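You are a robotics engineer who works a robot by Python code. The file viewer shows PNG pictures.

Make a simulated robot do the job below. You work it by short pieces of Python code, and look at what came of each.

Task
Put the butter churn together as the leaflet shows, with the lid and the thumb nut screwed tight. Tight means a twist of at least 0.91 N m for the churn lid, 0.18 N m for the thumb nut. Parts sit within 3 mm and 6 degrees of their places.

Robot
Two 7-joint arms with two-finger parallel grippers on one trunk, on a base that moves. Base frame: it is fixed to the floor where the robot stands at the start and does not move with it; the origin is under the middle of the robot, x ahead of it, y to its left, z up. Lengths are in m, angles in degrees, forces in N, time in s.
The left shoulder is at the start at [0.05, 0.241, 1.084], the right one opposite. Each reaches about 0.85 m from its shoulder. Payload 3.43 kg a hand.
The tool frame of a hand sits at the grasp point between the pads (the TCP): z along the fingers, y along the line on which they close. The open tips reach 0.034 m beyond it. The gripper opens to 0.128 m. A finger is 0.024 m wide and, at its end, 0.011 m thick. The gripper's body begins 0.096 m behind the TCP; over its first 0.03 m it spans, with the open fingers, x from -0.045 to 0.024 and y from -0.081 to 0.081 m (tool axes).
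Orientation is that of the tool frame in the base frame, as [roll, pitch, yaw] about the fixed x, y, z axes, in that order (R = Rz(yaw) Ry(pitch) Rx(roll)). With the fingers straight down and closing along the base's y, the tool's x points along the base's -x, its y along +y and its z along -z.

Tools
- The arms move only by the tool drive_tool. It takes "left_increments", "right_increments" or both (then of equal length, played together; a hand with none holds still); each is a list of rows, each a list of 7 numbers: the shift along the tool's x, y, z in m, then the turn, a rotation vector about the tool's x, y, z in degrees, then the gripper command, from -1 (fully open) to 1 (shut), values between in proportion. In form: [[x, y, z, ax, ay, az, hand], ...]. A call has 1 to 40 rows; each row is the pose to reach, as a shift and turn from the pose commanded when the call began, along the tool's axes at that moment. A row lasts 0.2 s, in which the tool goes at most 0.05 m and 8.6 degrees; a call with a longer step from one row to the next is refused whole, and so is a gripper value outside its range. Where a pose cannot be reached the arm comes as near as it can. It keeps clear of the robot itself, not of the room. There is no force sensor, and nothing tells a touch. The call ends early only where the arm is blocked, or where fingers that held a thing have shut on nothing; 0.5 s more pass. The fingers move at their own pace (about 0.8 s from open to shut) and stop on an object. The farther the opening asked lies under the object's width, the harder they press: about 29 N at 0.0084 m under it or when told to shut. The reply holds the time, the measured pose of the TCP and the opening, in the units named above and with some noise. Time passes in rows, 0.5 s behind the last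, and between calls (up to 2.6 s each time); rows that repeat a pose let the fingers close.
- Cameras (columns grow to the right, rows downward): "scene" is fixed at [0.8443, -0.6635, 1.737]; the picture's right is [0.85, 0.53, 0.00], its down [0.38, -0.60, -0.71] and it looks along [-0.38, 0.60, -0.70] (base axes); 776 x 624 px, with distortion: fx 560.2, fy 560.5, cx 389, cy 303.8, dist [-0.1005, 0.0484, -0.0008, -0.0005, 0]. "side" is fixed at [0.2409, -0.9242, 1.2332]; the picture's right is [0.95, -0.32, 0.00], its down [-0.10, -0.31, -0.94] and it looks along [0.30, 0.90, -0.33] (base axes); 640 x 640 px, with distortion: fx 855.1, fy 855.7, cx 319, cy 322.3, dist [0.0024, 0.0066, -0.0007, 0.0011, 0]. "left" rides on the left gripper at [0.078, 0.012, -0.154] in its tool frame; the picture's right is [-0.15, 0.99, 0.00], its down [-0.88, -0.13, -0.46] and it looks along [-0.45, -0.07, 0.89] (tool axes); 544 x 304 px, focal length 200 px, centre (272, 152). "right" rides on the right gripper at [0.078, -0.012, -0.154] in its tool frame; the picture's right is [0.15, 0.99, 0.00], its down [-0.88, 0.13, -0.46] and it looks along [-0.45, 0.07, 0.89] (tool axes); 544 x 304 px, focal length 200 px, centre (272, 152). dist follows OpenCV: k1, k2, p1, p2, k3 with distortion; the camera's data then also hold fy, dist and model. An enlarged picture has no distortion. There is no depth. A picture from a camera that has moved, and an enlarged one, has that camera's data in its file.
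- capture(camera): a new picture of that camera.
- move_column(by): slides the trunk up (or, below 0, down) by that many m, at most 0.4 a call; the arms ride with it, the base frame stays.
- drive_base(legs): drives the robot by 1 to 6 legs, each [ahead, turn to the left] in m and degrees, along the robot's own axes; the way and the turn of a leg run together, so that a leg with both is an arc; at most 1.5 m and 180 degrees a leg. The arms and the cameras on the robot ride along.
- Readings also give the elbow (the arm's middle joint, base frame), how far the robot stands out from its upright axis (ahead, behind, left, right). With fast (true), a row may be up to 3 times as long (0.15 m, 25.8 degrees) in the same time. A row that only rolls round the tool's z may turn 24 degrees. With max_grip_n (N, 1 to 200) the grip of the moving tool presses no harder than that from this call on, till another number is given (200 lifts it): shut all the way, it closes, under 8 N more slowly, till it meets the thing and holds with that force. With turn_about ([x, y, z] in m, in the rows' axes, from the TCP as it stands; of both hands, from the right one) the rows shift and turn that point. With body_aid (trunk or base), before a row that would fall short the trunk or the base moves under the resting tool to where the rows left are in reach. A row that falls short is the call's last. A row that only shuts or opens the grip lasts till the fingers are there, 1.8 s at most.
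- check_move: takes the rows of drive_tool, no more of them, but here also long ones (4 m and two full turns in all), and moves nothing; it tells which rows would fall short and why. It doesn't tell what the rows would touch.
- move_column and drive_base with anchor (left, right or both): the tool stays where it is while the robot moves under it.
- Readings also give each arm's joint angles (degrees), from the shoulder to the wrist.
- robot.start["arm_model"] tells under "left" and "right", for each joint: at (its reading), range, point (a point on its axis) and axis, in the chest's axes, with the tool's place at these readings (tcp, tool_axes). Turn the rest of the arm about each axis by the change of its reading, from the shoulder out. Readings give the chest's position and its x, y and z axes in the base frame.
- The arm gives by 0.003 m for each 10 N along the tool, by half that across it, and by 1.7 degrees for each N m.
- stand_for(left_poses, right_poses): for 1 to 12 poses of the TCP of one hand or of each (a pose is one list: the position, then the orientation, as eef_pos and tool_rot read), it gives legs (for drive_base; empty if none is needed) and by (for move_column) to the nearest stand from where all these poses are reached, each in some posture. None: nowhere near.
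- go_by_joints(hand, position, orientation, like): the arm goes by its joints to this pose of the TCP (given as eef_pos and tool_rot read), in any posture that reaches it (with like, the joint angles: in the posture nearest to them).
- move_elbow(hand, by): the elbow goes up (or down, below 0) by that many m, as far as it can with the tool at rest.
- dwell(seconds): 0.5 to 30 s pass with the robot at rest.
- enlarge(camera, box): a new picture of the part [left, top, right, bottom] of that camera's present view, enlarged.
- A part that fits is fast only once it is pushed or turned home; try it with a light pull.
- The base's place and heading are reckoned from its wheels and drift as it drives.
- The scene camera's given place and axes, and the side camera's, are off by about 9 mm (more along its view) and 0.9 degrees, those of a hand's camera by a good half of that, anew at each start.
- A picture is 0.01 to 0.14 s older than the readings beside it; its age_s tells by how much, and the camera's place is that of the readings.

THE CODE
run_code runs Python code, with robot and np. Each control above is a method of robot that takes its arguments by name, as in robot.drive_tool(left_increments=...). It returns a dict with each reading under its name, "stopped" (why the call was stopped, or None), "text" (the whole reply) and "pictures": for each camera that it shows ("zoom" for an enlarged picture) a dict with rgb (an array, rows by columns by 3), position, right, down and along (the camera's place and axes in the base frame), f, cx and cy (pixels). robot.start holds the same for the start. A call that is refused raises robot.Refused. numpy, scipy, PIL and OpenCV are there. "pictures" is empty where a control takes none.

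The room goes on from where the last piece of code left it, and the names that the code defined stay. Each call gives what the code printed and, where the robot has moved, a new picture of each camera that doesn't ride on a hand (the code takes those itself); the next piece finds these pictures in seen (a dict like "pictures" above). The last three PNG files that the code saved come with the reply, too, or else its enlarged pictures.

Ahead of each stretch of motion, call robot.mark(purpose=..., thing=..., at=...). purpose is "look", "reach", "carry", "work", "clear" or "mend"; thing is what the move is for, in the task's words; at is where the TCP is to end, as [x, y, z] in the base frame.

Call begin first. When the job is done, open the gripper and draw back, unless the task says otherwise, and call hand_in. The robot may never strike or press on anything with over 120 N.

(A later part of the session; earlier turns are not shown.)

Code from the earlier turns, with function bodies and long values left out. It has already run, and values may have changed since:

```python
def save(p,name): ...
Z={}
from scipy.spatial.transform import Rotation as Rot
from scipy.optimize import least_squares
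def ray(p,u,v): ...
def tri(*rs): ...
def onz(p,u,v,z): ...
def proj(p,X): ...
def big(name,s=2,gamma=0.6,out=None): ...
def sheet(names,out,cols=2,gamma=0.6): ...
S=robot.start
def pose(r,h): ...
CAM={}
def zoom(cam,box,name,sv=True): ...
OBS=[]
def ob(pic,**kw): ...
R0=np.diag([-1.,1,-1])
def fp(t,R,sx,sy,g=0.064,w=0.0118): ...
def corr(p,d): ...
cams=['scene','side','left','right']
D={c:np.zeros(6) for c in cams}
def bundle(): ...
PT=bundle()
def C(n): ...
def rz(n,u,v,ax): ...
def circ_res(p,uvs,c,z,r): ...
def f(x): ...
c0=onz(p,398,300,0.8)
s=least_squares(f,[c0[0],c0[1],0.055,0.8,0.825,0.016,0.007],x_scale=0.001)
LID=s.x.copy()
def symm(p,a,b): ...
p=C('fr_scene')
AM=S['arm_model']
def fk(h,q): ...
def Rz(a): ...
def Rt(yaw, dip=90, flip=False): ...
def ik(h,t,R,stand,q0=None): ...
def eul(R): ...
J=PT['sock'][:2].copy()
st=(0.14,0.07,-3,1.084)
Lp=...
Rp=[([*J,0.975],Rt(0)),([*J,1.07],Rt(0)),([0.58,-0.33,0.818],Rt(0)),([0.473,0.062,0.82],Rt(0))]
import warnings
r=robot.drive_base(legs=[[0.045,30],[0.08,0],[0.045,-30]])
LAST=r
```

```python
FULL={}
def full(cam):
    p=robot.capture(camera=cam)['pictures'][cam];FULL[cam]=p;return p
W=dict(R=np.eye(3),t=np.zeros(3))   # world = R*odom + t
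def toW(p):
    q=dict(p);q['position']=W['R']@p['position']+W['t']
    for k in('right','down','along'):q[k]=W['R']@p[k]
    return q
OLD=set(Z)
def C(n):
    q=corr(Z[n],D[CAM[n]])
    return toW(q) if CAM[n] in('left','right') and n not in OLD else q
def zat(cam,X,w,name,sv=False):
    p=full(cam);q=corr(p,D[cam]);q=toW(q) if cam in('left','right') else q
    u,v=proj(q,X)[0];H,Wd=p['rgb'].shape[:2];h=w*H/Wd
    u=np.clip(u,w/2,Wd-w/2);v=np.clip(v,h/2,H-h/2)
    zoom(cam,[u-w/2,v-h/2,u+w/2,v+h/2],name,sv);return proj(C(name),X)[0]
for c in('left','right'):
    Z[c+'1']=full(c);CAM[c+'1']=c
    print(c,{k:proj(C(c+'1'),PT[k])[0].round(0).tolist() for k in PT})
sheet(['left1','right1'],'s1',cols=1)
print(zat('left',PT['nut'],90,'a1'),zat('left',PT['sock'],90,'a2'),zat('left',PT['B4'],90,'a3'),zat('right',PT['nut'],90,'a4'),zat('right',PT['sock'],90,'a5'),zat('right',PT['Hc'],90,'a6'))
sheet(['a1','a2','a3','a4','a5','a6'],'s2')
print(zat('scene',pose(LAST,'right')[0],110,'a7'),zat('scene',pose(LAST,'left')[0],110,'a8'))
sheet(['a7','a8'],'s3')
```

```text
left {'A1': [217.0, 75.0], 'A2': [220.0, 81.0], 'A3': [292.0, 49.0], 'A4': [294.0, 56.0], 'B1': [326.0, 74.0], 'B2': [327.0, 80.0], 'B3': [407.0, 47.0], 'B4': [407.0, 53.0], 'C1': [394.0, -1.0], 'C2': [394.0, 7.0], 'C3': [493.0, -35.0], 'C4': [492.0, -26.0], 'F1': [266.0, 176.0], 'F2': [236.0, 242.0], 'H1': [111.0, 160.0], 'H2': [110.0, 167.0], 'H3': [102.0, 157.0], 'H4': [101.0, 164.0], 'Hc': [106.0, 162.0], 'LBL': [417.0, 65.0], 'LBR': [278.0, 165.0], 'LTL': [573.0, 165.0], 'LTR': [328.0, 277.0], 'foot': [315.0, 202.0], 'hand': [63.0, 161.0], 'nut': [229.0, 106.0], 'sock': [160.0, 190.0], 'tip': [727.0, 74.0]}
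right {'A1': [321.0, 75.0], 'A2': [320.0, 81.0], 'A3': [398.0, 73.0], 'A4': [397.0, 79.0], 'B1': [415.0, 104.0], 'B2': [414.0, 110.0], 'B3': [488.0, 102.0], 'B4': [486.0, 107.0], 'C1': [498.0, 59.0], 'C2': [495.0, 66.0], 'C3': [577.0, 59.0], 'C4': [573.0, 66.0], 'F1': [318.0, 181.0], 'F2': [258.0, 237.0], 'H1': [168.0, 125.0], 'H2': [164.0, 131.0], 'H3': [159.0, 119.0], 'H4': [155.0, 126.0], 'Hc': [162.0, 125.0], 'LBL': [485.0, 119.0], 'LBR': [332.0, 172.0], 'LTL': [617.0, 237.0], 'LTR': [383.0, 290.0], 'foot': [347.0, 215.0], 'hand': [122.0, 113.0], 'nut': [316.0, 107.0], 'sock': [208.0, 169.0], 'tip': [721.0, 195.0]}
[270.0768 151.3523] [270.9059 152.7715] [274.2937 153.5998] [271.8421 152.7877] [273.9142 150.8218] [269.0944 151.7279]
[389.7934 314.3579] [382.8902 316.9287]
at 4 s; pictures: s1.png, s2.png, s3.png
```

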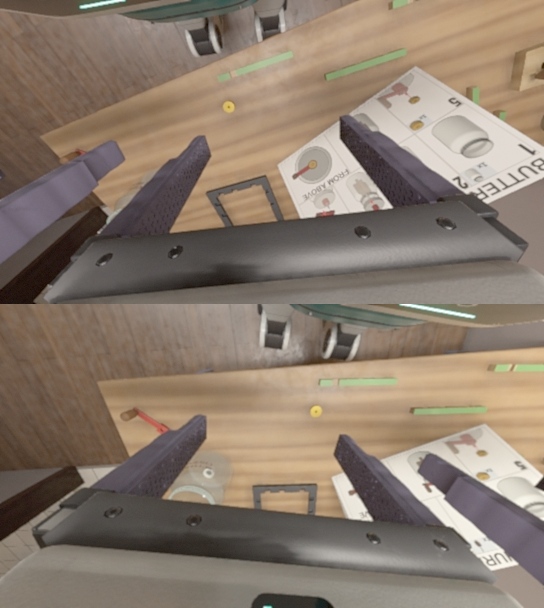

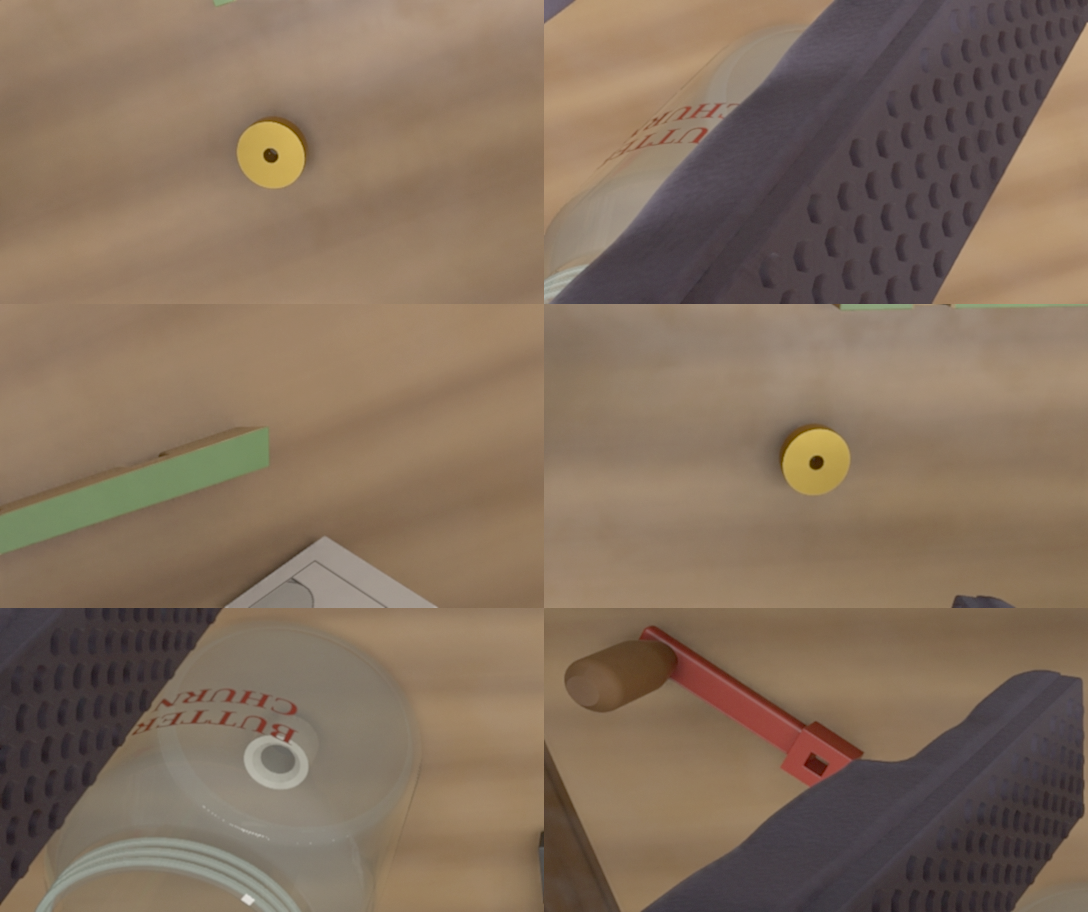

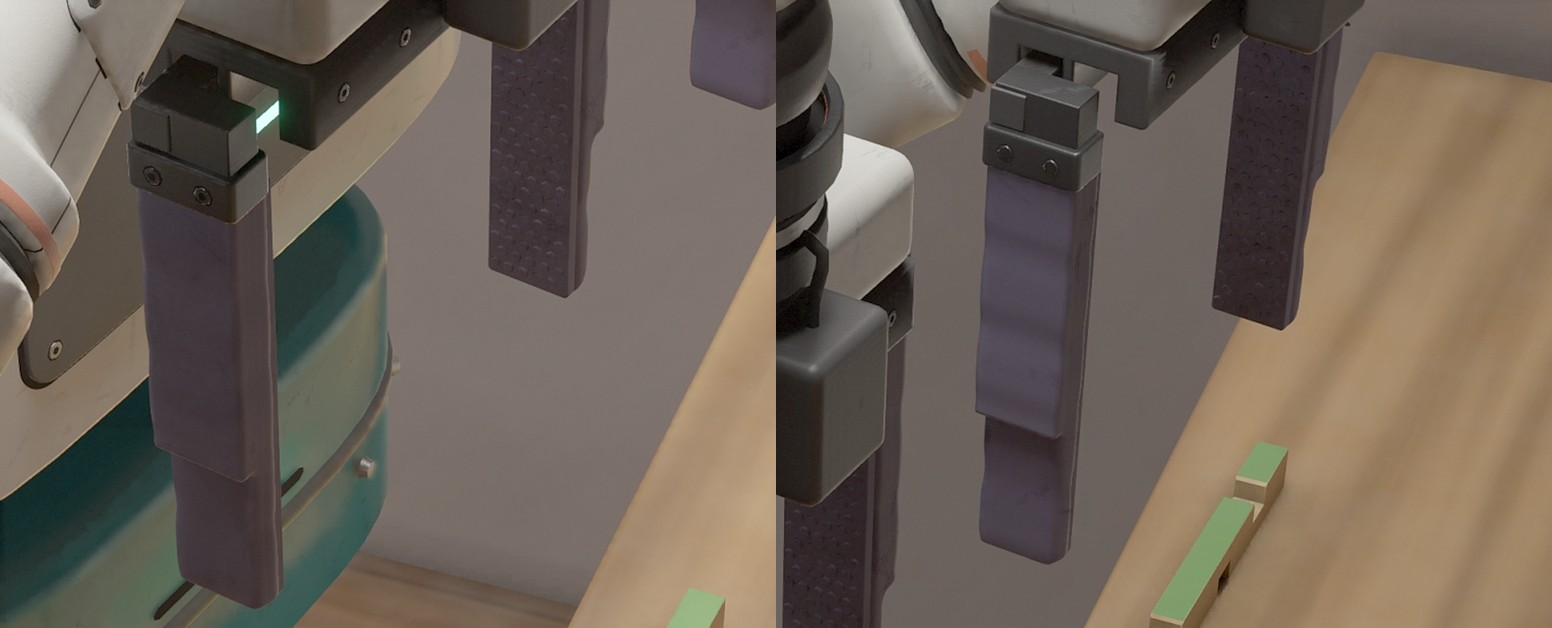

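```python
def orth(M):
    u,_,vt=np.linalg.svd(M);return u@vt
MR={'left':orth(np.array([[-0.1463,0.9892,0],[-0.881,-0.1303,-0.4548],[-0.4499,-0.0665,0.8906]]).T),'right':orth(np.array([[0.1463,0.9892,0],[-0.881,0.1303,-0.4548],[-0.4499,0.0665,0.8906]]).T)}
MT={'left':np.array([0.078,0.0115,-0.154]),'right':np.array([0.078,-0.0115,-0.154])}
def cam2tool(p,h):
    R=orth(np.stack([p['right'],p['down'],p['along']],1))@MR[h].T;return p['position']-R@MT[h],R
def fkpose(r,h):
    a,b,_=fk(h,r[h+'_joint angles']);B=orth(np.array(r['chest axes']).T);return np.array(r['chest position'])+B@a,orth(B@b)
def best(r,h,p=None,show=False):
    p=p or full(h);L=[pose(r,h),cam2tool(p,h),fkpose(r,h)]
    if show:
        for t,R in L: print(h,t,eul(R))
    w=[1,1,.5];return sum(k*l[0] for k,l in zip(w,L))/sum(w),orth(sum(k*l[1] for k,l in zip(w,L)))
STOP={'L0':best(S,'left',Z['left0'],1),'R0':best(S,'right',Z['right0'],1),'L1':best(LAST,'left',None,1),'R1':best(LAST,'right',None,1)}
PST={n:(CAM[n][0].upper()+('0' if n in OLD else '1')) for n in Z if CAM[n] in('left','right')}
ob('a1',nut=(271,155.5));ob('a3',B3=(268,124),B4=(269,162),LBL=(324,232));ob('a4',nut=(272.5,158.5));ob('a5',sock=(276,154));ob('a6',Hc=(272,157),hand=(38,81),H3=(259,122),H4=(237,160))
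FIN=[('Lf1','L0',-1,-1,(313,217)),('Lf1','L0',1,-1,(274,92)),('Lf2','L0',-1,1,(207,203)),('Lf2','L0',1,1,(209,68)),
  ('Rf1','R0',-1,-1,(284,209)),('Rf1','R0',1,-1,(280,72)),('Rf2','R0',-1,1,(200,196)),('Rf2','R0',1,1,(239,74)),
  ('fr_scene','R0',-1,1,(557,333)),('fr_scene','R0',1,1,(505,309)),
  ('fl_scene','L0',-1,1,(523,376)),('fl_scene','L0',1,1,(470,358)),('f_side','R0',1,1,(192,412)),
  ('a7','R1',-1,1,(568,297)),('a7','R1',1,1,(489,268)),('a8','L1',-1,1,(1283-776,330)),('a8','L1',1,1,(1212-776,305))]
FIN=[(a,b,np.array([sx*0.0118,sy*0.064,0.034]),np.array(uv,float)) for a,b,sx,sy,uv in FIN]
FIN.append(('f_side','R0',np.array([0,-0.072,0.034]),np.array([325,543.])))
WD=np.zeros(3);SN={}
def stopW(s,wd,sn):
    t,R=STOP[s];e=sn.get(s,np.zeros(6));t=t+e[:3];R=Rot.from_rotvec(e[3:]).as_matrix()@R
    if s[1:]!='0':
        B=Rz(np.degrees(wd[2]));t=B@t+np.r_[wd[:2],0];R=B@R
    return t,R
def camW(n,d,wd,sn):
    p=Z[n];c=CAM[n]
    if c in('left','right'):
        t,R=stopW(PST[n],wd,sn);p=dict(p);p['position']=t+R@MT[c];p['right'],p['down'],p['along']=(R@MR[c]).T
    return corr(p,d[c])
def C(n): return camW(n,D,WD,SN)
def bundle(showP=None):
    global WD,SN,PT
    names=sorted({o[1] for o in OBS});pics={o[0] for o in OBS}|{k[0] for k in FIN}
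    stops=sorted({PST[p] for p in pics if p in PST}|{k[1] for k in FIN})
    X0=[tri(*[ray(C(p),*uv) for p,k,uv in OBS if k==n])[0] for n in names];o=27+6*len(stops)
    def un(x): return {c:x[6*i:6*i+6] for i,c in enumerate(cams)},x[24:27],{s:x[27+6*i:33+6*i] for i,s in enumerate(stops)},{n:x[o+3*i:o+3+3*i] for i,n in enumerate(names)}
    def res(x,show=False):
        d,wd,sn,P=un(x);Cc={p:camW(p,d,wd,sn) for p in pics};out=[]
        for p,k,uv in OBS:
            e=proj(Cc[p],P[k])[0]-uv; out+=list(e/1.0)
            if show and np.abs(e).max()>1.8: print(p,k,e)
        for p,s,X,uv in FIN:
            t,R=stopW(s,wd,sn);X=t+R@X
            e=proj(Cc[p],X)[0]-uv; sg=np.hypot(1.2,0.0004*Cc[p]['f']/np.linalg.norm(X-Cc[p]['position'])); out+=list(e/sg)
            if show and np.abs(e/sg).max()>1.3: print(p,'finger',e,round(sg,1))
        for c in cams: out+=list(d[c]/((1 if c in('scene','side') else .55)*np.array([.006,.006,.01,.01,.01,.01])))
        for s in stops: out+=list(sn[s]/np.array([.0005]*3+[.0008]*3))
        out+=list(wd/0.01)
        zs=np.array([P[a+b][2] for a in 'ABC' for b in '1234']); out+=list((zs-zs.mean())/0.0003)
        zs=np.array([P[a][2] for a in ['H1','H2','H3','H4','Hc']]); out+=list((zs-zs.mean())/0.0005)
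        out+=[(P['F1'][2]-P['F2'][2])/.0003,(P['LTL'][2]-P['LTR'][2])/.0003,(P['LBL'][2]-P['LBR'][2])/.0003]
        return np.array(out)
    s=least_squares(res,np.concatenate([D[c] for c in cams]+[WD]+[SN.get(k,np.zeros(6)) for k in stops]+X0),x_scale=0.01)
    res(s.x,True);sd=np.sqrt(np.diag(np.linalg.inv(s.jac.T@s.jac)))
    d,WD,SN,PT=un(s.x);D.update(d);_,a,_,b=un(sd)
    for c in cams: print(c,D[c][:3],np.degrees(D[c][3:]))
    print('drift',WD,a)
    for n in showP or names: print(n,PT[n],b[n])
bundle(['A1','Hc','hand','nut','sock','tip'])
def w2o(X): return Rz(-np.degrees(WD[2]))@(np.array(X,float)-np.r_[WD[:2],0])
def o2w(X): return Rz(np.degrees(WD[2]))@np.array(X,float)+np.r_[WD[:2],0]
for k in ['Hc','nut','sock','tip']: print(k,w2o(PT[k]))
```

```text
left [0.2846 0.109  1.1469] [180.   0. 180.]
left [0.284  0.1104 1.1462] [ 179.9727   -0.0004 -179.9846]
left [0.2854 0.108  1.1464] [-179.9758    0.0125 -179.9619]
right [ 0.2789 -0.1232  1.1436] [179.9   0.  179.9]
right [ 0.2798 -0.1227  1.1414] [-179.9662   -0.0115 -179.977 ]
right [ 0.2791 -0.1242  1.1427] [-179.9761   -0.0462  179.9903]
left [0.4368 0.1767 1.1467] [ 180.     0.  -179.3]
left [0.4355 0.1773 1.1449] [-179.9193    0.153  -179.3976]
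left [0.4372 0.1761 1.1459] [-179.9623   -0.0665 -179.3685]
right [ 0.4326 -0.0559  1.1423] [ 180.    -0.1 -179.4]
right [ 0.4345 -0.055   1.1407] [-179.9818    0.0814 -179.3394]
right [ 0.4335 -0.0561  1.1419] [-179.963    -0.0483 -179.3619]
Lf1 finger [ 1.2268 -3.5376] 2.7
Lf2 finger [-0.9171  3.7843] 2.6
Rf1 finger [ 3.6456 -1.802 ] 2.7
Rf2 finger [-3.9854  3.502 ] 2.5
fl_scene finger [-0.0886 -2.2567] 1.6
scene [-0.0053  0.0057 -0.0038] [-0.9664 -0.419  -0.6986]
side [0.003  0.0002 0.0057] [0.0634 0.3904 0.7303]
left [-0.0014 -0.0006  0.0088] [-0.0357  0.2134 -0.0618]
right [-0.0006  0.0032  0.0065] [-0.3236 -0.0597  0.2671]
drift [-0.0013 -0.0005  0.0002] [0.0007 0.0009 0.0011]
A1 [0.3979 0.0526 0.8001] [0.0007 0.0007 0.0009]
Hc [ 0.5838 -0.3259  0.7929] [0.0011 0.001  0.0011]
hand [ 0.5457 -0.3891  0.8387] [0.0011 0.0011 0.0009]
nut [0.4726 0.062  0.7966] [0.0008 0.0007 0.0009]
sock [ 0.6896 -0.1989  0.8089] [0.0012 0.001  0.0011]
tip [0.4729 0.7921 1.0022] [0.0013 0.0023 0.001 ]
Hc [ 0.585  -0.3256  0.7929]
nut [0.4739 0.0623 0.7966]
sock [ 0.6909 -0.1986  0.8089]
tip [0.4743 0.7925 1.0022]
at 4 s; pictures: none, as the robot has not moved
```

```python
from scipy.interpolate import PchipInterpolator, CubicSpline
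from scipy.spatial.transform import Slerp
def Co(n):
    p=C(n);B=Rz(-np.degrees(WD[2]));q=dict(p);q['position']=w2o(p['position'])
    for k in('right','down','along'):q[k]=B@p[k]
    return q
def g_of(w): return float(np.clip(1-2*w/0.128,-1,1))
CMD={'left':[STOP['L1'][0].copy(),Rz(0.63)@R0,-1.],'right':[STOP['R1'][0].copy(),Rz(0.63)@R0,-1.]}
def dense(h,wps,v,w,start=None,smooth=0.12):
    pts=[start or CMD[h]]
    for t,R,g in wps: pts.append([pts[-1][0] if t is None else np.array(t,float),pts[-1][1] if R is None else R,pts[-1][2] if g is None else g])
    T=np.array([p[0] for p in pts]);Rs=Rot.from_matrix([p[1] for p in pts]);G=np.array([p[2] for p in pts])
    c=np.maximum(np.linalg.norm(np.diff(T,axis=0),axis=1)/v,np.degrees((Rs[:-1].inv()*Rs[1:]).magnitude())/w)+1e-3
    s=np.r_[0,np.cumsum(c)];u=np.linspace(0,s[-1],600)
    Td=PchipInterpolator(s,T)(u);Rd=Slerp(s,Rs)(u);Gd=np.interp(u,s,G)
    c=np.maximum(np.linalg.norm(np.diff(Td,axis=0),axis=1)/v,np.degrees((Rd[:-1].inv()*Rd[1:]).magnitude())/w)+1e-7
    return np.r_[0,np.cumsum(c)],Td,Rd,Gd
def profile(n,e=2):
    k=np.arange(n);wt=np.minimum(1,np.minimum((k+1)/(e+0.5),(n-k)/(e+1.)));return np.cumsum(wt)/wt.sum(),wt.sum()/wt.max()
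def plan(left=None,right=None,v=0.04,w=7.5,nmin=1,e=2):
    ds={h:dense(h,x,v,w) for h,x in(('left',left),('right',right)) if x}
    L=max(d[0][-1] for d in ds.values());n=nmin
    while profile(n,e)[1]<L: n+=1
    fr=profile(n,e)[0];out={}
    for h,(s,T,R,G) in ds.items():
        u=np.clip(fr*s[-1],0,s[-1]);Rm=Slerp(s,R)(u).as_matrix()
        out[h]=[[np.array([np.interp(x,s,T[:,k]) for k in range(3)]),Rm[i],float(np.interp(x,s,G))] for i,x in enumerate(u)]
    return out
def rows(h,seq):
    t0,Rc,_=CMD[h]
    return [[*map(float,Rc.T@(t-t0)),*map(float,Rot.from_matrix(Rc.T@R).as_rotvec(degrees=True)),float(np.clip(g,-1,1))] for t,R,g in seq]
def check(P):
    k=max(1,int(np.ceil(len(list(P.values())[0])/39)))
    print(robot.check_move(**{h+'_increments':rows(h,s[::-1][::k][::-1]) for h,s in P.items()})['text'])
def report(r,hs):
    print('t',r['time_s'],'stopped',r['stopped'],'chest',r['chest position'])
    for h in hs:
        t,R=best(r,h);print(h,'at',t,'err mm',((t-CMD[h][0])*1000).round(1),'rot err',Rot.from_matrix(R@CMD[h][1].T).as_rotvec(degrees=True).round(2),'open',r[h+'_opening'],'q',r[h+'_joint angles'],'elbow',r[h+'_elbow'])
NS=[1]
def run(P,**kw):
    global LAST
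    n=len(list(P.values())[0])
    for i in range(0,n,40):
        r=robot.drive_tool(**{h+'_increments':rows(h,s[i:i+40]) for h,s in P.items()},**kw);LAST=r
        for h,s in P.items(): CMD[h]=list(s[i:i+40][-1])
        if r['stopped']: print('STOPPED',r['text']);break
    NS[0]+=1;report(r,P.keys());return r
def tag(name,cam):
    CAM[name]=cam
    if cam in('left','right'):
        k=cam[0].upper()+str(NS[0]);PST[name]=k
        if k not in STOP: STOP[k]=best(LAST,cam)
def snap(cam,name):
    Z[name]=full(cam);tag(name,cam);return Co(name)
def zat(cam,X,w,name):
    q=snap(cam,'_t');u,v=proj(q,X)[0];H,Wd=q['rgb'].shape[:2];h=w*H/Wd
    u=np.clip(u,w/2,Wd-w/2);v=np.clip(v,h/2,H-h/2)
    zoom(cam,[u-w/2,v-h/2,u+w/2,v+h/2],name,False);tag(name,cam);return proj(Co(name),X)[0].round(1)
J=w2o(PT['sock'])[:2];DS=w2o(PT['tip'])[:2];TZ=0.7808
st=(0.153,0.064,0.63,1.154);q=None
for t,R in [([0.42,0.70,1.03],Rt(55,35,1)),([*DS,0.96],Rt(55,35,1)),([*DS,1.26],Rt(50,35,1)),([0.70,0.35,1.27],Rt(5,35,1)),([*J,1.17],Rt(-48,35,1)),([*J,0.965],Rt(-48,35,1)),
 ([0.602,0.913,0.83],Rt(55,35,1)),([0.58,0.85,1.12],Rt(55,35,1)),([*J,0.98],Rt(-48,35,1)),([*J,0.95],Rt(-60,15,1)),([*J,0.923],Rt(-65,0,1)),([*J,0.923],Rt(-48,0,1))]:
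    q,e,el=ik('left',t,R,st,q if q is not None else [98,120,-92,115,-140,68,65]);print(np.array(t),q,e,el)
```

```text
[0.42 0.7  1.03] [  98.  131.  -91.  137. -139.   71.   66.] 0.0 [0.011 0.551 1.128]
[0.4743 0.7925 0.96  ] [  98.  118. -106.  113. -147.   54.   69.] 0.0 [0.069 0.586 1.13 ]
[0.4743 0.7925 1.26  ] [ 124.   97.  -69.   95. -127.   98.   25.] 0.0 [0.178 0.616 1.15 ]
[0.7  0.35 1.27] [ 114.   54.  -70.  106. -111.   92.   52.] 0.0 [0.376 0.547 1.24 ]
[ 0.6909 -0.1986  1.17  ] [ 102.  -12.  -76.   66. -114.   59.   37.] 0.0 [0.493 0.226 1.223]
[ 0.6909 -0.1986  0.965 ] [  81.   -9.  -89.   73. -138.   47.   50.] 0.0 [0.5   0.239 1.105]
[0.602 0.913 0.83 ] [  59.   77.  -92.   51. -142.   22.   81.] 0.0 [0.273 0.604 1.107]
[0.58 0.85 1.12] [  81.   94.  -63.   84. -129.   67.   45.] 0.0 [0.193 0.616 1.164]
[ 0.6909 -0.1986  0.98  ] [  76.  -10.  -81.   74. -141.   52.   43.] 0.0 [0.495 0.237 1.085]
[ 0.6909 -0.1986  0.95  ] [  61.   -1.  -80.   76. -157.   22.   37.] 0.0 [0.473 0.281 1.008]
[ 0.6909 -0.1986  0.923 ] [  50.   -3.  -75.   64. -163.   -5.   30.] 0.0 [0.44  0.273 0.96 ]
[ 0.6909 -0.1986  0.923 ] [  22.  -20.  -42.   70. -164.   10.  -15.] 0.0 [0.323 0.19  0.893]
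at 4 s; pictures: none, as the robot has not moved
```

```python
robot.mark(purpose='reach',thing='dasher',at=[float(DS[0]),float(DS[1]),0.97])
r=robot.move_column(by=0.07);LAST=r;NS[0]+=1
for h in CMD: CMD[h][0]=CMD[h][0]+[0,0,0.07]
report(r,['left','right'])
RD=Rt(55,40,1)
GD=np.r_[DS,0.958]-RD[:,2]*0.012
P=plan(left=[([0.46,0.50,1.19],Rt(105,62,1),-0.5),(GD+[-0.012,-0.017,0.075],RD,g_of(0.05))])
print(len(P['left']));check(P)
q=LAST['left_joint angles']
for t,R,g in P['left']:
    q,e,el=ik('left',t,R,st,q);print(t,q,e,el)
```

```text
t 5.5 stopped None chest [0.1542, 0.0642, 1.1546]
left at [0.4372 0.1766 1.2157] err mm [ 0.9 -0.2 -0.1] rot err [-0.09 -0.03  0.02] open 0.1281 q [122.7, 29.0, -66.8, 105.4, -47.8, 115.2, -87.5] elbow [0.4331, 0.4422, 1.3128]
right at [ 0.434  -0.0549  1.2125] err mm [0.5 0.7 0.9] rot err [ 0.08  0.03 -0.06] open 0.1279 q [122.4, 31.8, -66.2, 108.1, -46.7, 115.3, -87.3] elbow [0.4345, -0.3184, 1.3059]
21
left hand would fall short: row 8, 9, 10, 11, 12, 13, 14, 15, 16, 17, 18, 19, 20, 21 (row 8: joint 6, 7 at its end (1 is at the shoulder); short by 0.031 m and 7.0 degrees; another posture of the arm reaches the last pose; with body_aid the robot looks for a place from which the rows are in reach)
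[0.4378 0.1875 1.2158] [125.  31. -70. 105. -46. 115. -93.] 0.0 [0.421 0.452 1.316]
[0.4406 0.2093 1.2155] [ 128.   35.  -76.  105.  -44.  115. -103.] 0.0 [0.404 0.468 1.323]
[0.4439 0.2369 1.2147] [ 134.   38.  -85.  105.  -42.  115. -117.] 0.0 [0.379 0.485 1.334]
[0.447  0.2649 1.2134] [ 141.   41.  -95.  105.  -41.  115. -131.] 0.0 [0.353 0.496 1.346]
[0.4498 0.2935 1.2118] [ 149.   43. -106.  105.  -41.  115. -146.] 0.0 [0.328 0.503 1.357]
[0.4524 0.3226 1.2097] [ 155.   43. -116.  105.  -42.  115. -160.] 0.0 [0.306 0.506 1.367]
[0.4547 0.352  1.2072] [ 160.   44. -124.  106.  -44.  115. -172.] 3.2 [0.289 0.51  1.371]
[0.4566 0.3819 1.2043] [ 158.   48. -121.  112.  -48.  115. -172.] 37.8 [0.291 0.524 1.355]
[0.4581 0.4122 1.201 ] [ 156.   50. -120.  117.  -51.  115. -172.] 73.1 [0.293 0.533 1.344]
[0.4592 0.4429 1.1974] [ 154.   51. -119.  123.  -54.  115. -172.] 108.4 [0.296 0.538 1.337]
[0.4598 0.4739 1.1935] [ 153.   52. -119.  129.  -57.  115. -172.] 142.8 [0.299 0.54  1.332]
[0.46   0.5056 1.1891] [ 152.   52. -121.  136.  -60.  115. -172.] 174.8 [0.304 0.539 1.331]
[0.46   0.5394 1.1806] [ 152.   51. -125.  144.  -67.  115. -172.] 197.6 [0.307 0.537 1.332]
[0.4599 0.574  1.1669] [ 148.   47. -131.  144.  -76.  115. -172.] 218.1 [0.326 0.525 1.334]
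[0.4598 0.6083 1.1492] [ 143.   45. -141.  144.  -89.  115. -172.] 237.7 [0.349 0.517 1.327]
[0.4595 0.6414 1.1293] [ 137.   42. -147.  144.  -99.  114. -172.] 253.6 [0.372 0.509 1.315]
[0.4591 0.6737 1.1081] [ 131.   42. -147.  144. -104.  115. -172.] 271.9 [0.39  0.506 1.298]
[0.4586 0.7053 1.0859] [ 126.   41. -147.  144. -107.  115. -172.] 293.9 [0.404 0.502 1.282]
[0.4579 0.7367 1.0634] [ 122.   40. -147.  144. -111.  115. -172.] 319.3 [0.415 0.499 1.268]
[0.4574 0.7575 1.0483] [ 119.   40. -147.  144. -112.  115. -172.] 338.1 [0.421 0.498 1.258]
[0.4571 0.768  1.0407] [ 118.   40. -147.  144. -113.  115. -172.] 348.0 [0.424 0.497 1.253]
at 6 s; pictures: scene, side
```

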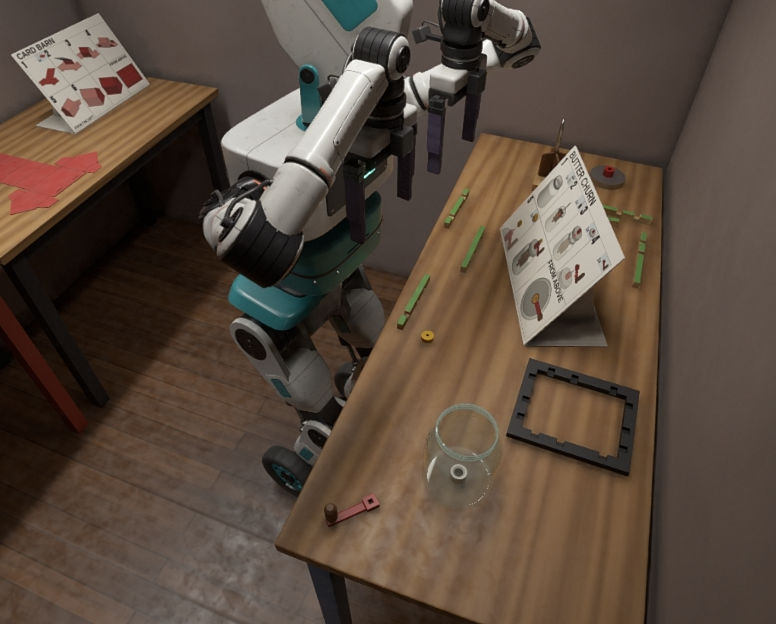

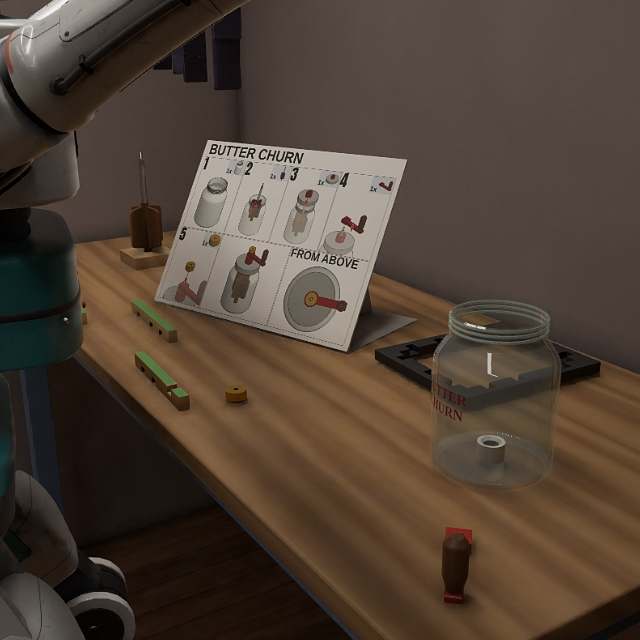

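```python
P=plan(left=[([0.49,0.38,1.19],Rt(18,72)@Rz(-60),-0.7),([0.49,0.60,1.15],Rt(37,55)@Rz(-120),-0.3),(GD+[-0.010,-0.014,0.075],RD,g_of(0.05))],w=8.3)
print(len(P['left']));check(P)
q=LAST['left_joint angles']
for t,R,g in P['left'][::2]:
    q,e,el=ik('left',t,R,st,q);print(t,q,e,el)
```

```text
30
left hand would fall short: row 23 (row 23: joint 6, 7 at its end (1 is at the shoulder); short by 0.012 m and 190.0 degrees; another posture of the arm reaches the last pose; with body_aid the robot looks for a place from which the rows are in reach)
[0.4397 0.185  1.215 ] [123.  31. -67. 106. -48. 115. -86.] 0.0 [0.425 0.452 1.311]
[0.4546 0.2222 1.2111] [124.  39. -69. 110. -51. 115. -78.] 0.0 [0.404 0.488 1.302]
[0.4695 0.2642 1.206 ] [125.  47. -71. 113. -55. 115. -69.] 0.0 [0.378 0.521 1.29 ]
[0.4813 0.307  1.2004] [128.  55. -75. 115. -59. 115. -61.] 0.0 [0.349 0.549 1.278]
[0.4885 0.3504 1.1943] [132.  62. -80. 117. -64. 115. -52.] 0.0 [0.318 0.57  1.266]
[0.49   0.3947 1.1878] [137.  69. -86. 120. -69. 115. -44.] 0.0 [0.286 0.589 1.249]
[0.49   0.4413 1.1812] [140.  77. -90. 122. -75. 115. -37.] 0.0 [0.254 0.604 1.222]
[0.49  0.489 1.174] [147.  84. -97. 122. -83. 115. -30.] 0.0 [0.226 0.613 1.195]
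[0.49   0.5362 1.1655] [126.  91. -77. 122. -91. 115. -23.] 0.1 [0.207 0.616 1.167]
[0.49   0.5812 1.1553] [125.  96. -78. 121. -99. 112. -15.] 0.0 [0.185 0.616 1.151]
[0.4893 0.6228 1.142 ] [ 124.  101.  -81.  120. -106.  107.   -6.] 0.0 [0.161 0.613 1.134]
[0.4852 0.6625 1.1231] [ 124.  107.  -85.  121. -112.  100.    4.] 0.0 [0.135 0.607 1.115]
[0.4781 0.7004 1.0991] [ 124.  113.  -90.  120. -119.   92.   16.] 0.0 [0.112 0.598 1.096]
[0.469  0.7367 1.0713] [ 125.  118.  -96.  119. -127.   86.   30.] 0.0 [0.095 0.588 1.08 ]
[0.4607 0.7654 1.046 ] [ 127.  120. -101.  117. -134.   81.   42.] 0.0 [0.087 0.582 1.068]
at 6 s; pictures: scene, side
```

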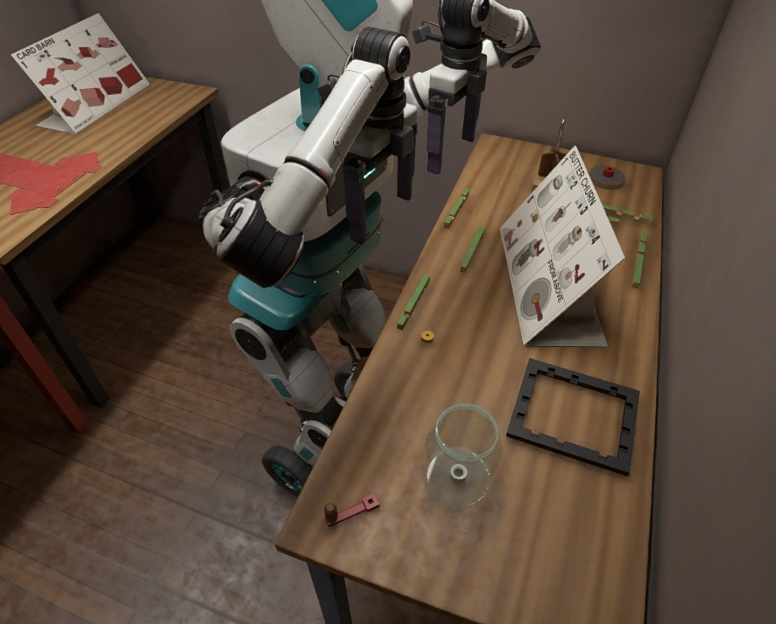

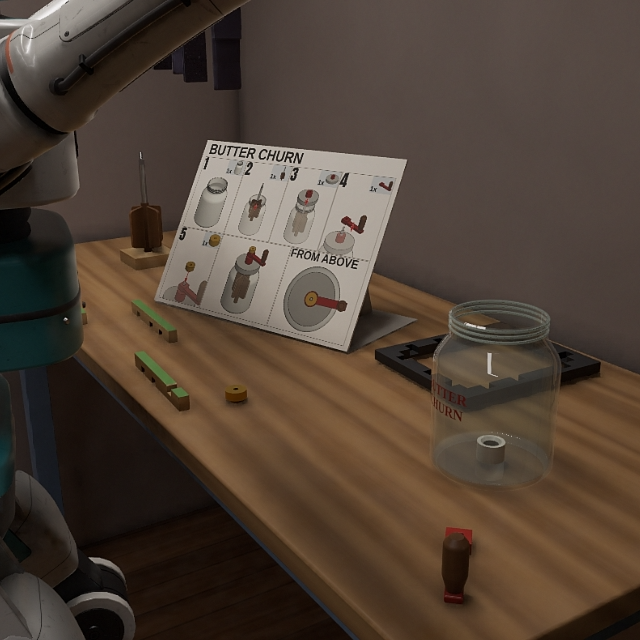

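```python
def rows(h,seq):
    t0,Rc,_=CMD[h];out=[];prev=np.zeros(3)
    for t,R,g in seq:
        v=Rot.from_matrix(Rc.T@R).as_rotvec(degrees=True);n=np.linalg.norm(v)
        if n>1e-6: v=min([v*(n+k*360)/n for k in(-1,0,1)],key=lambda x:np.linalg.norm(x-prev))
        prev=v;out.append([*map(float,Rc.T@(t-t0)),*map(float,v),float(np.clip(g,-1,1))])
    return out
def check(P):
    k=max(1,int(np.ceil(len(list(P.values())[0])/40)))
    t=robot.check_move(**{h+'_increments':rows(h,s[::-1][::k][::-1]) for h,s in P.items()})['text'];print(len(list(P.values())[0]),'rows:',t);return 'every row is in reach' in t
P=plan(left=[([0.50,0.38,1.18],Rt(18,65)@Rz(-60),-0.7),([0.49,0.60,1.14],Rt(37,50)@Rz(-120),-0.3),(GD+[-0.010,-0.014,0.075],RD,g_of(0.05))],w=8.0)
a=np.array(rows('left',P['left']));print(np.linalg.norm(np.diff(a[:,3:6],axis=0),axis=1).max())
if check(P):
    run(P)
    print(zat('left',[*DS,0.97],120,'b1'),zat('left',w2o([*LID[:2],0.81]),110,'b2'))
    snap('left','b0');sheet(['b0','b1','b2'],'s1')
```

```text
9.00778612685187
31 rows: every row is in reach
t 12.2 stopped None chest [0.154, 0.0642, 1.155]
left at [0.4585 0.7703 1.0411] err mm [-0.5 -0.7  0.3] rot err [-0.24 -0.11  0.17] open 0.0501 q [142.8, 123.4, -110.1, 116.6, -139.2, 86.9, 38.1] elbow [0.1101, 0.5729, 1.0273]
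[271.7 150.9] [274.3 152.8]
at 12 s; pictures: scene, side, s1.png
```

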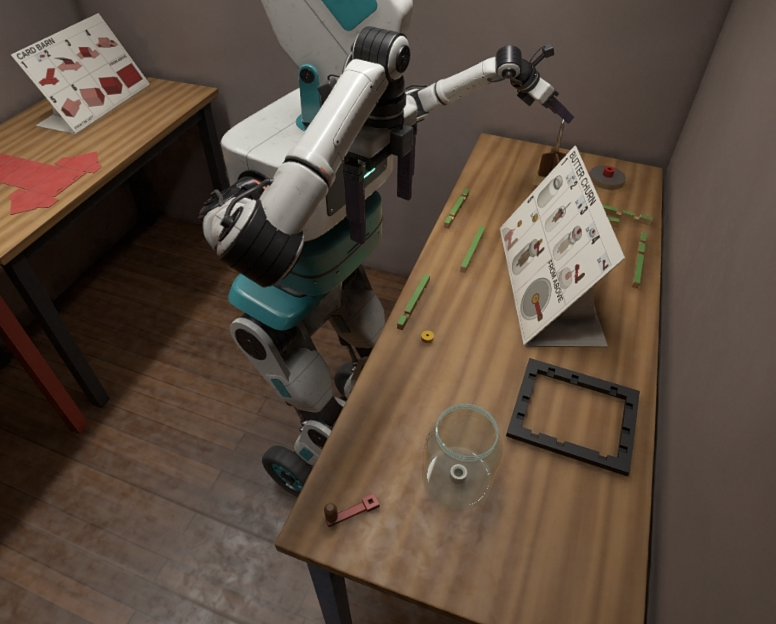

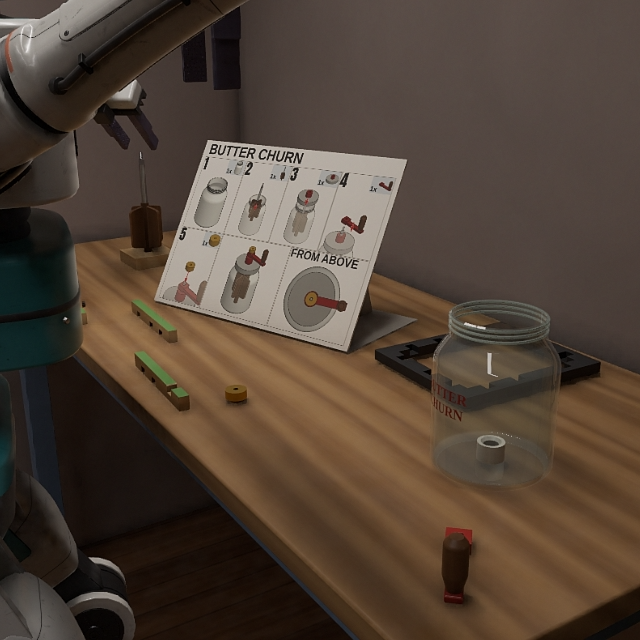

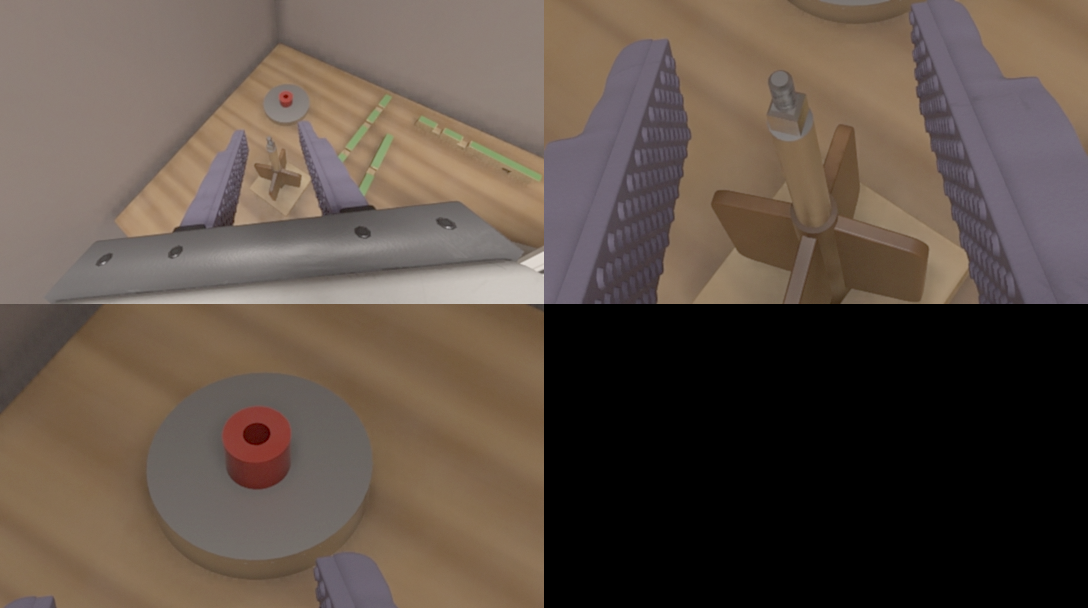

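```python
print(proj(C('b1'),PT['tip']),proj(C('b2'),[*LID[:2],LID[4]]))
ob('b1',tip=(779.5-544,78));ob('b2',boss=(257,434-304));ob('lid_scene',boss=(427,210.5))
bundle(['Hc','nut','sock','tip','boss'])
print(w2o(PT['tip']),w2o(PT['boss']))
p=Co('b1');print('hub',onz(p,814-544,215,0.903))
a=onz(p,716-544,194,0.888);b=onz(p,922-544,247,0.888);print(a,b,np.degrees(np.arctan2(*(a-b)[1::-1])))
print(zat('left',w2o(PT['tip'])-[0,0,0.012],40,'b3'));big('b3',2,0.8)
```

```text
[[260.4178  99.5984]] [[273.7295 138.0427]]
dash_scene tip [ 1.8504 -0.5592]
Lf1 finger [ 3.5715 -0.3346] 2.6
Lf1 finger [ 1.8083 -3.8505] 2.6
Lf2 finger [-2.7127  3.5174] 2.6
Rf1 finger [ 5.1648 -1.4937] 2.7
Rf2 finger [-5.3028  3.199 ] 2.5
Rf2 finger [-3.752  -2.7929] 2.6
fl_scene finger [-0.5935 -2.1858] 1.6
scene [-0.0057  0.0076 -0.0074] [-0.9057 -0.3633 -0.7428]
side [0.0045 0.0014 0.0027] [0.0801 0.3473 0.743 ]
left [-0.0019 -0.0002  0.0083] [ 0.0535  0.3543 -0.0582]
right [-0.0009  0.0033  0.0058] [-0.3027  0.0146  0.2603]
drift [-0.0007 -0.0004  0.    ] [0.0007 0.0008 0.001 ]
Hc [ 0.585  -0.3266  0.791 ] [0.001  0.001  0.0009]
nut [0.4732 0.063  0.795 ] [0.0007 0.0006 0.0008]
sock [ 0.6912 -0.1989  0.807 ] [0.0011 0.0009 0.0009]
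tip [0.4732 0.8002 1.001 ] [0.0011 0.001  0.0008]
boss [0.6132 0.9393 0.8181] [0.0013 0.0015 0.0014]
[0.4739 0.8006 1.001 ] [0.6139 0.9397 0.8181]
hub [0.4724 0.7986 0.903 ]
[0.4536 0.8329 0.888 ] [0.4948 0.7693 0.888 ] 122.88650189328537
[275.2 152. ]
at 12 s; pictures: b3.png
```

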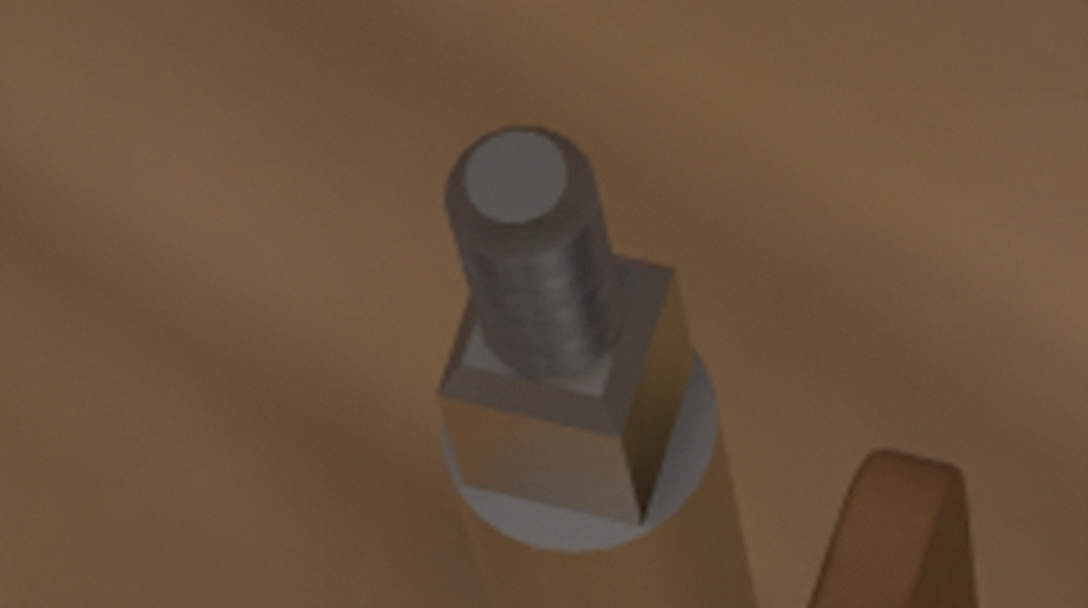

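```python
DS=np.array([0.4737,0.8003]);J=w2o(PT['sock'])[:2]
GD=np.r_[DS,0.957]-RD[:,2]*0.012
def hold(P,h,g,n=1):
    for _ in range(n):
        for k in P: P[k].append([P[k][-1][0],P[k][-1][1],g if k==h else P[k][-1][2]])
    return P
def mark(p,th,at): robot.mark(purpose=p,thing=th,at=[float(x) for x in at])
mark('reach','dasher',GD)
P=hold(plan(left=[(GD,RD,g_of(0.034))],v=0.025),'left',1)
r=run(P)
print(zat('left',[*DS,0.97],100,'b1'),zat('side',[*DS,0.89],140,'b2'));sheet(['b1','b2'],'s1')
```

```text
t 14.2 stopped None chest [0.154, 0.0642, 1.1544]
left at [0.4684 0.7915 0.9641] err mm [ 0.  -1.3 -0.6] rot err [-0.15  0.01  0.27] open 0.0111 q [141.8, 127.8, -120.3, 111.1, -145.4, 73.6, 39.7] elbow [0.0968, 0.56, 1.0071]
[273.4 152.1] [319.1 321.6]
at 14 s; pictures: scene, side, s1.png
```

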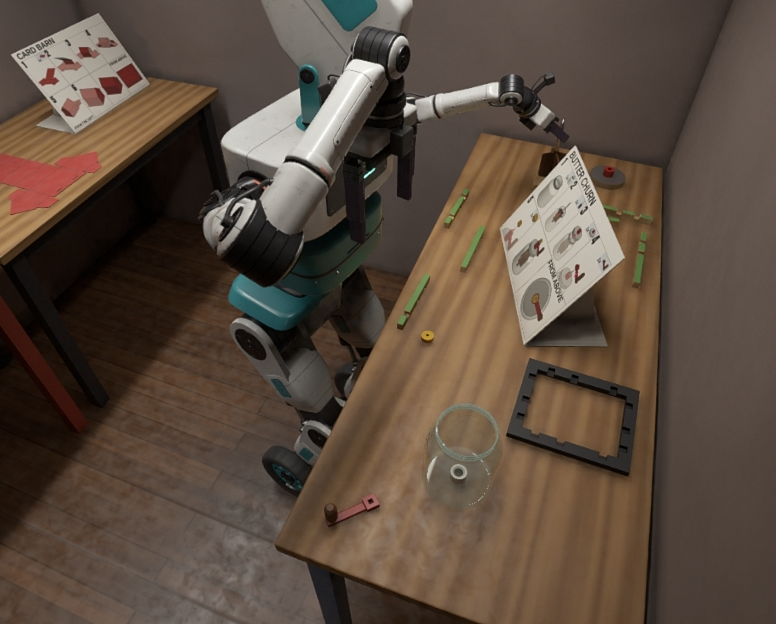

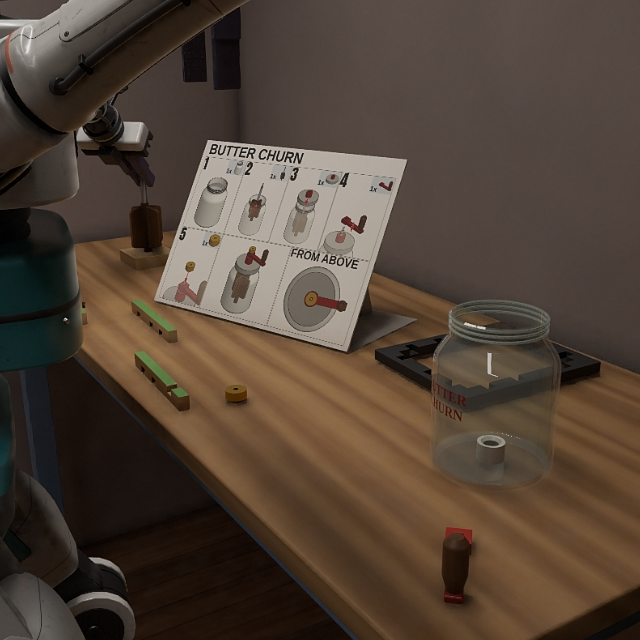

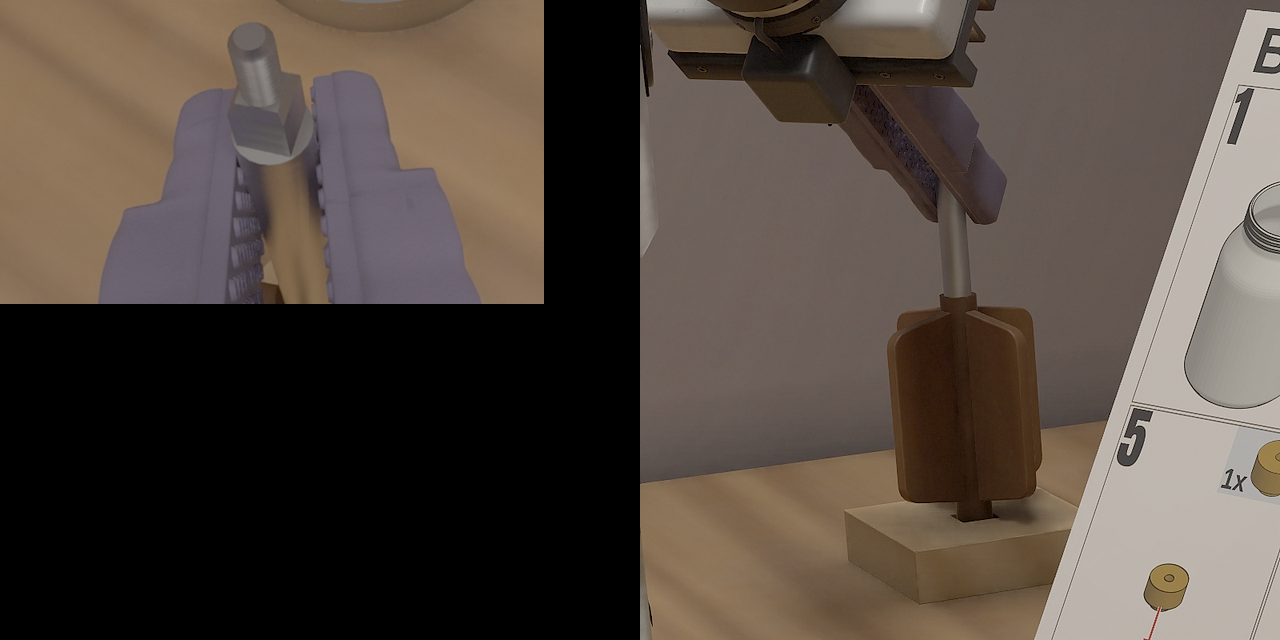

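```python
OBS[:]=[o for o in OBS if o[0] not in('b1','b2') and o[1]!='boss'];ob('b3',tip=(258,88))
BOSS=w2o(PT['boss'])
RJ=Rt(-55,40,1)
AJ=np.r_[J,0.957+0.20]-RJ[:,2]*0.012
P=plan(left=[(GD+[0,0,0.05],RD,1),(GD+[0,0,0.14],RD,1),([0.49,0.73,1.245],Rt(47,40,1),1),([0.57,0.50,1.27],Rt(20,40,1),1),([0.655,0.1,1.22],Rt(-27,40,1),1),(AJ,RJ,1)],
       right=[([0.43,-0.30,1.15],Rt(0),-1)])
q=LAST['left_joint angles']
for t,R,g in P['left'][::4]:
    q,e,el=ik('left',t,R,st,q);print(t,q,e,el)
if check(P):
    mark('carry','dasher',np.r_[AJ[:2],0.97]);run(P)
    print(zat('side',[*J,1.07],260,'c1'),zat('scene',[*J,1.07],170,'c2'));sheet(['c1','c2'],'s1')
```

```text
[0.4684 0.7928 0.9803] [ 142.  126. -118.  111. -144.   75.   39.] 0.0 [0.1   0.564 1.014]
[0.4692 0.7906 1.1285] [ 148.  111. -104.  107. -133.   95.   32.] 0.0 [0.151 0.601 1.071]
[0.4963 0.7125 1.2502] [ 154.   94.  -98.  103. -121.  108.   32.] 0.0 [0.2   0.616 1.153]
[0.5493 0.5669 1.2681] [ 152.   83.  -98.  113. -104.  105.   44.] 0.0 [0.226 0.612 1.202]
[0.5917 0.4168 1.2664] [147.  70. -97. 118. -93.  94.  54.] 0.0 [0.267 0.591 1.256]
[0.6261 0.2657 1.2472] [139.  54. -95. 118. -90.  80.  58.] 0.0 [0.328 0.548 1.301]
[0.653  0.114  1.2222] [130.  36. -93. 110. -92.  66.  56.] 0.0 [0.4   0.474 1.322]
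[ 0.6728 -0.0387  1.196 ] [122.  15. -92.  93. -93.  56.  48.] 0.0 [0.459 0.367 1.315]
[ 0.6858 -0.1784  1.1675] [113.  -8. -89.  66. -88.  51.  27.] 0.0 [0.481 0.248 1.274]
34 rows: right hand would fall short: row 32, 33, 34 (row 32: joint 1, 6 at its end (1 is at the shoulder); short by 0.009 m and 0.0 degrees; another posture of the arm reaches the last pose; with body_aid the robot looks for a place from which the rows are in reach)
at 14 s; pictures: scene, side
```

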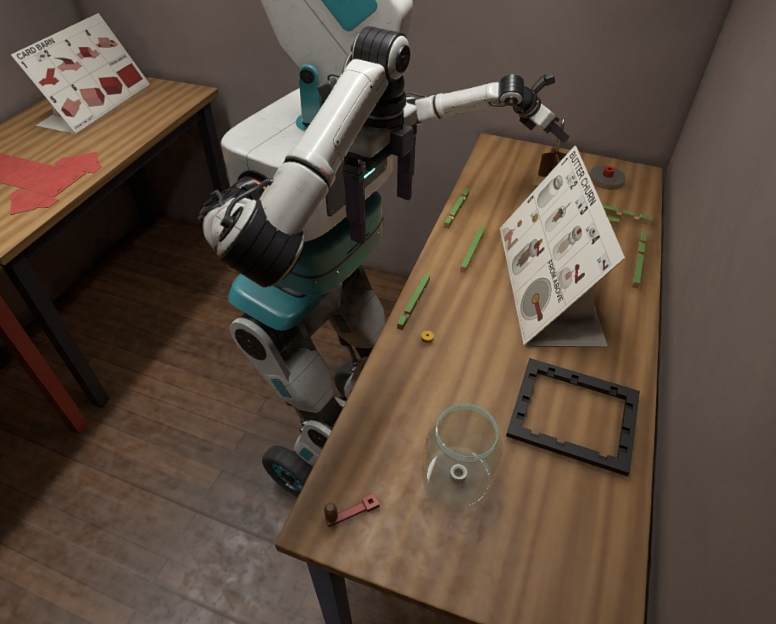

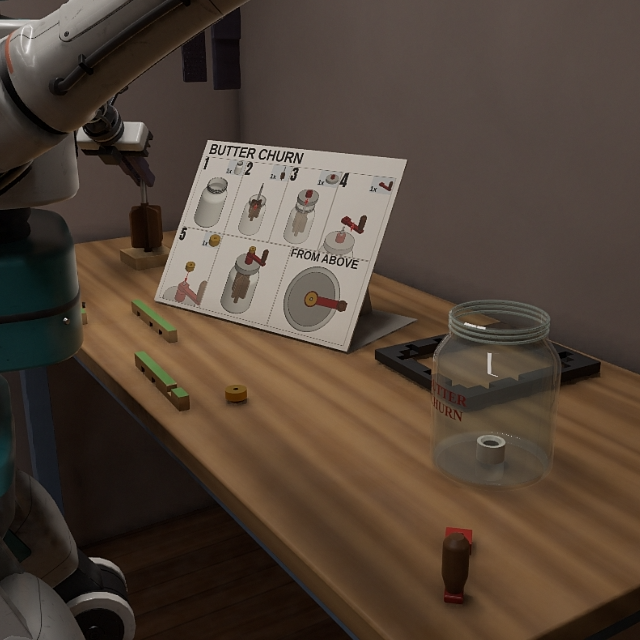

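```python
P=plan(left=[(GD+[0,0,0.05],RD,1),(GD+[0,0,0.14],RD,1),([0.49,0.73,1.245],Rt(47,40,1),1),([0.57,0.50,1.27],Rt(20,40,1),1),([0.655,0.1,1.22],Rt(-27,40,1),1),(AJ,RJ,1)],
       right=[([0.46,-0.29,1.08],Rt(0),-1)])
if check(P):
    mark('carry','dasher',np.r_[AJ[:2],0.97]);run(P)
    print(zat('side',[*J,1.07],260,'c1'),zat('scene',[*J,1.07],170,'c2'));sheet(['c1','c2'],'s1')
```

```text
34 rows: every row is in reach
t 21.5 stopped None chest [0.1542, 0.0642, 1.1542]
left at [ 0.6864 -0.1923  1.1651] err mm [-0.2 -1.2  0.4] rot err [0.12 0.37 0.27] open 0.0111 q [111.2, -10.4, -86.7, 61.7, -89.2, 52.4, 23.8] elbow [0.4833, 0.2321, 1.2653]
right at [ 0.4603 -0.2892  1.0808] err mm [0.3 0.8 0.8] rot err [ 0.12 -0.02  0.18] open 0.1279 q [116.6, 81.5, -83.4, 123.8, -66.8, 114.4, -131.9] elbow [0.2691, -0.4803, 1.185]
[320.2 319.9] [384. 310.]
at 21 s; pictures: scene, side, s1.png
```

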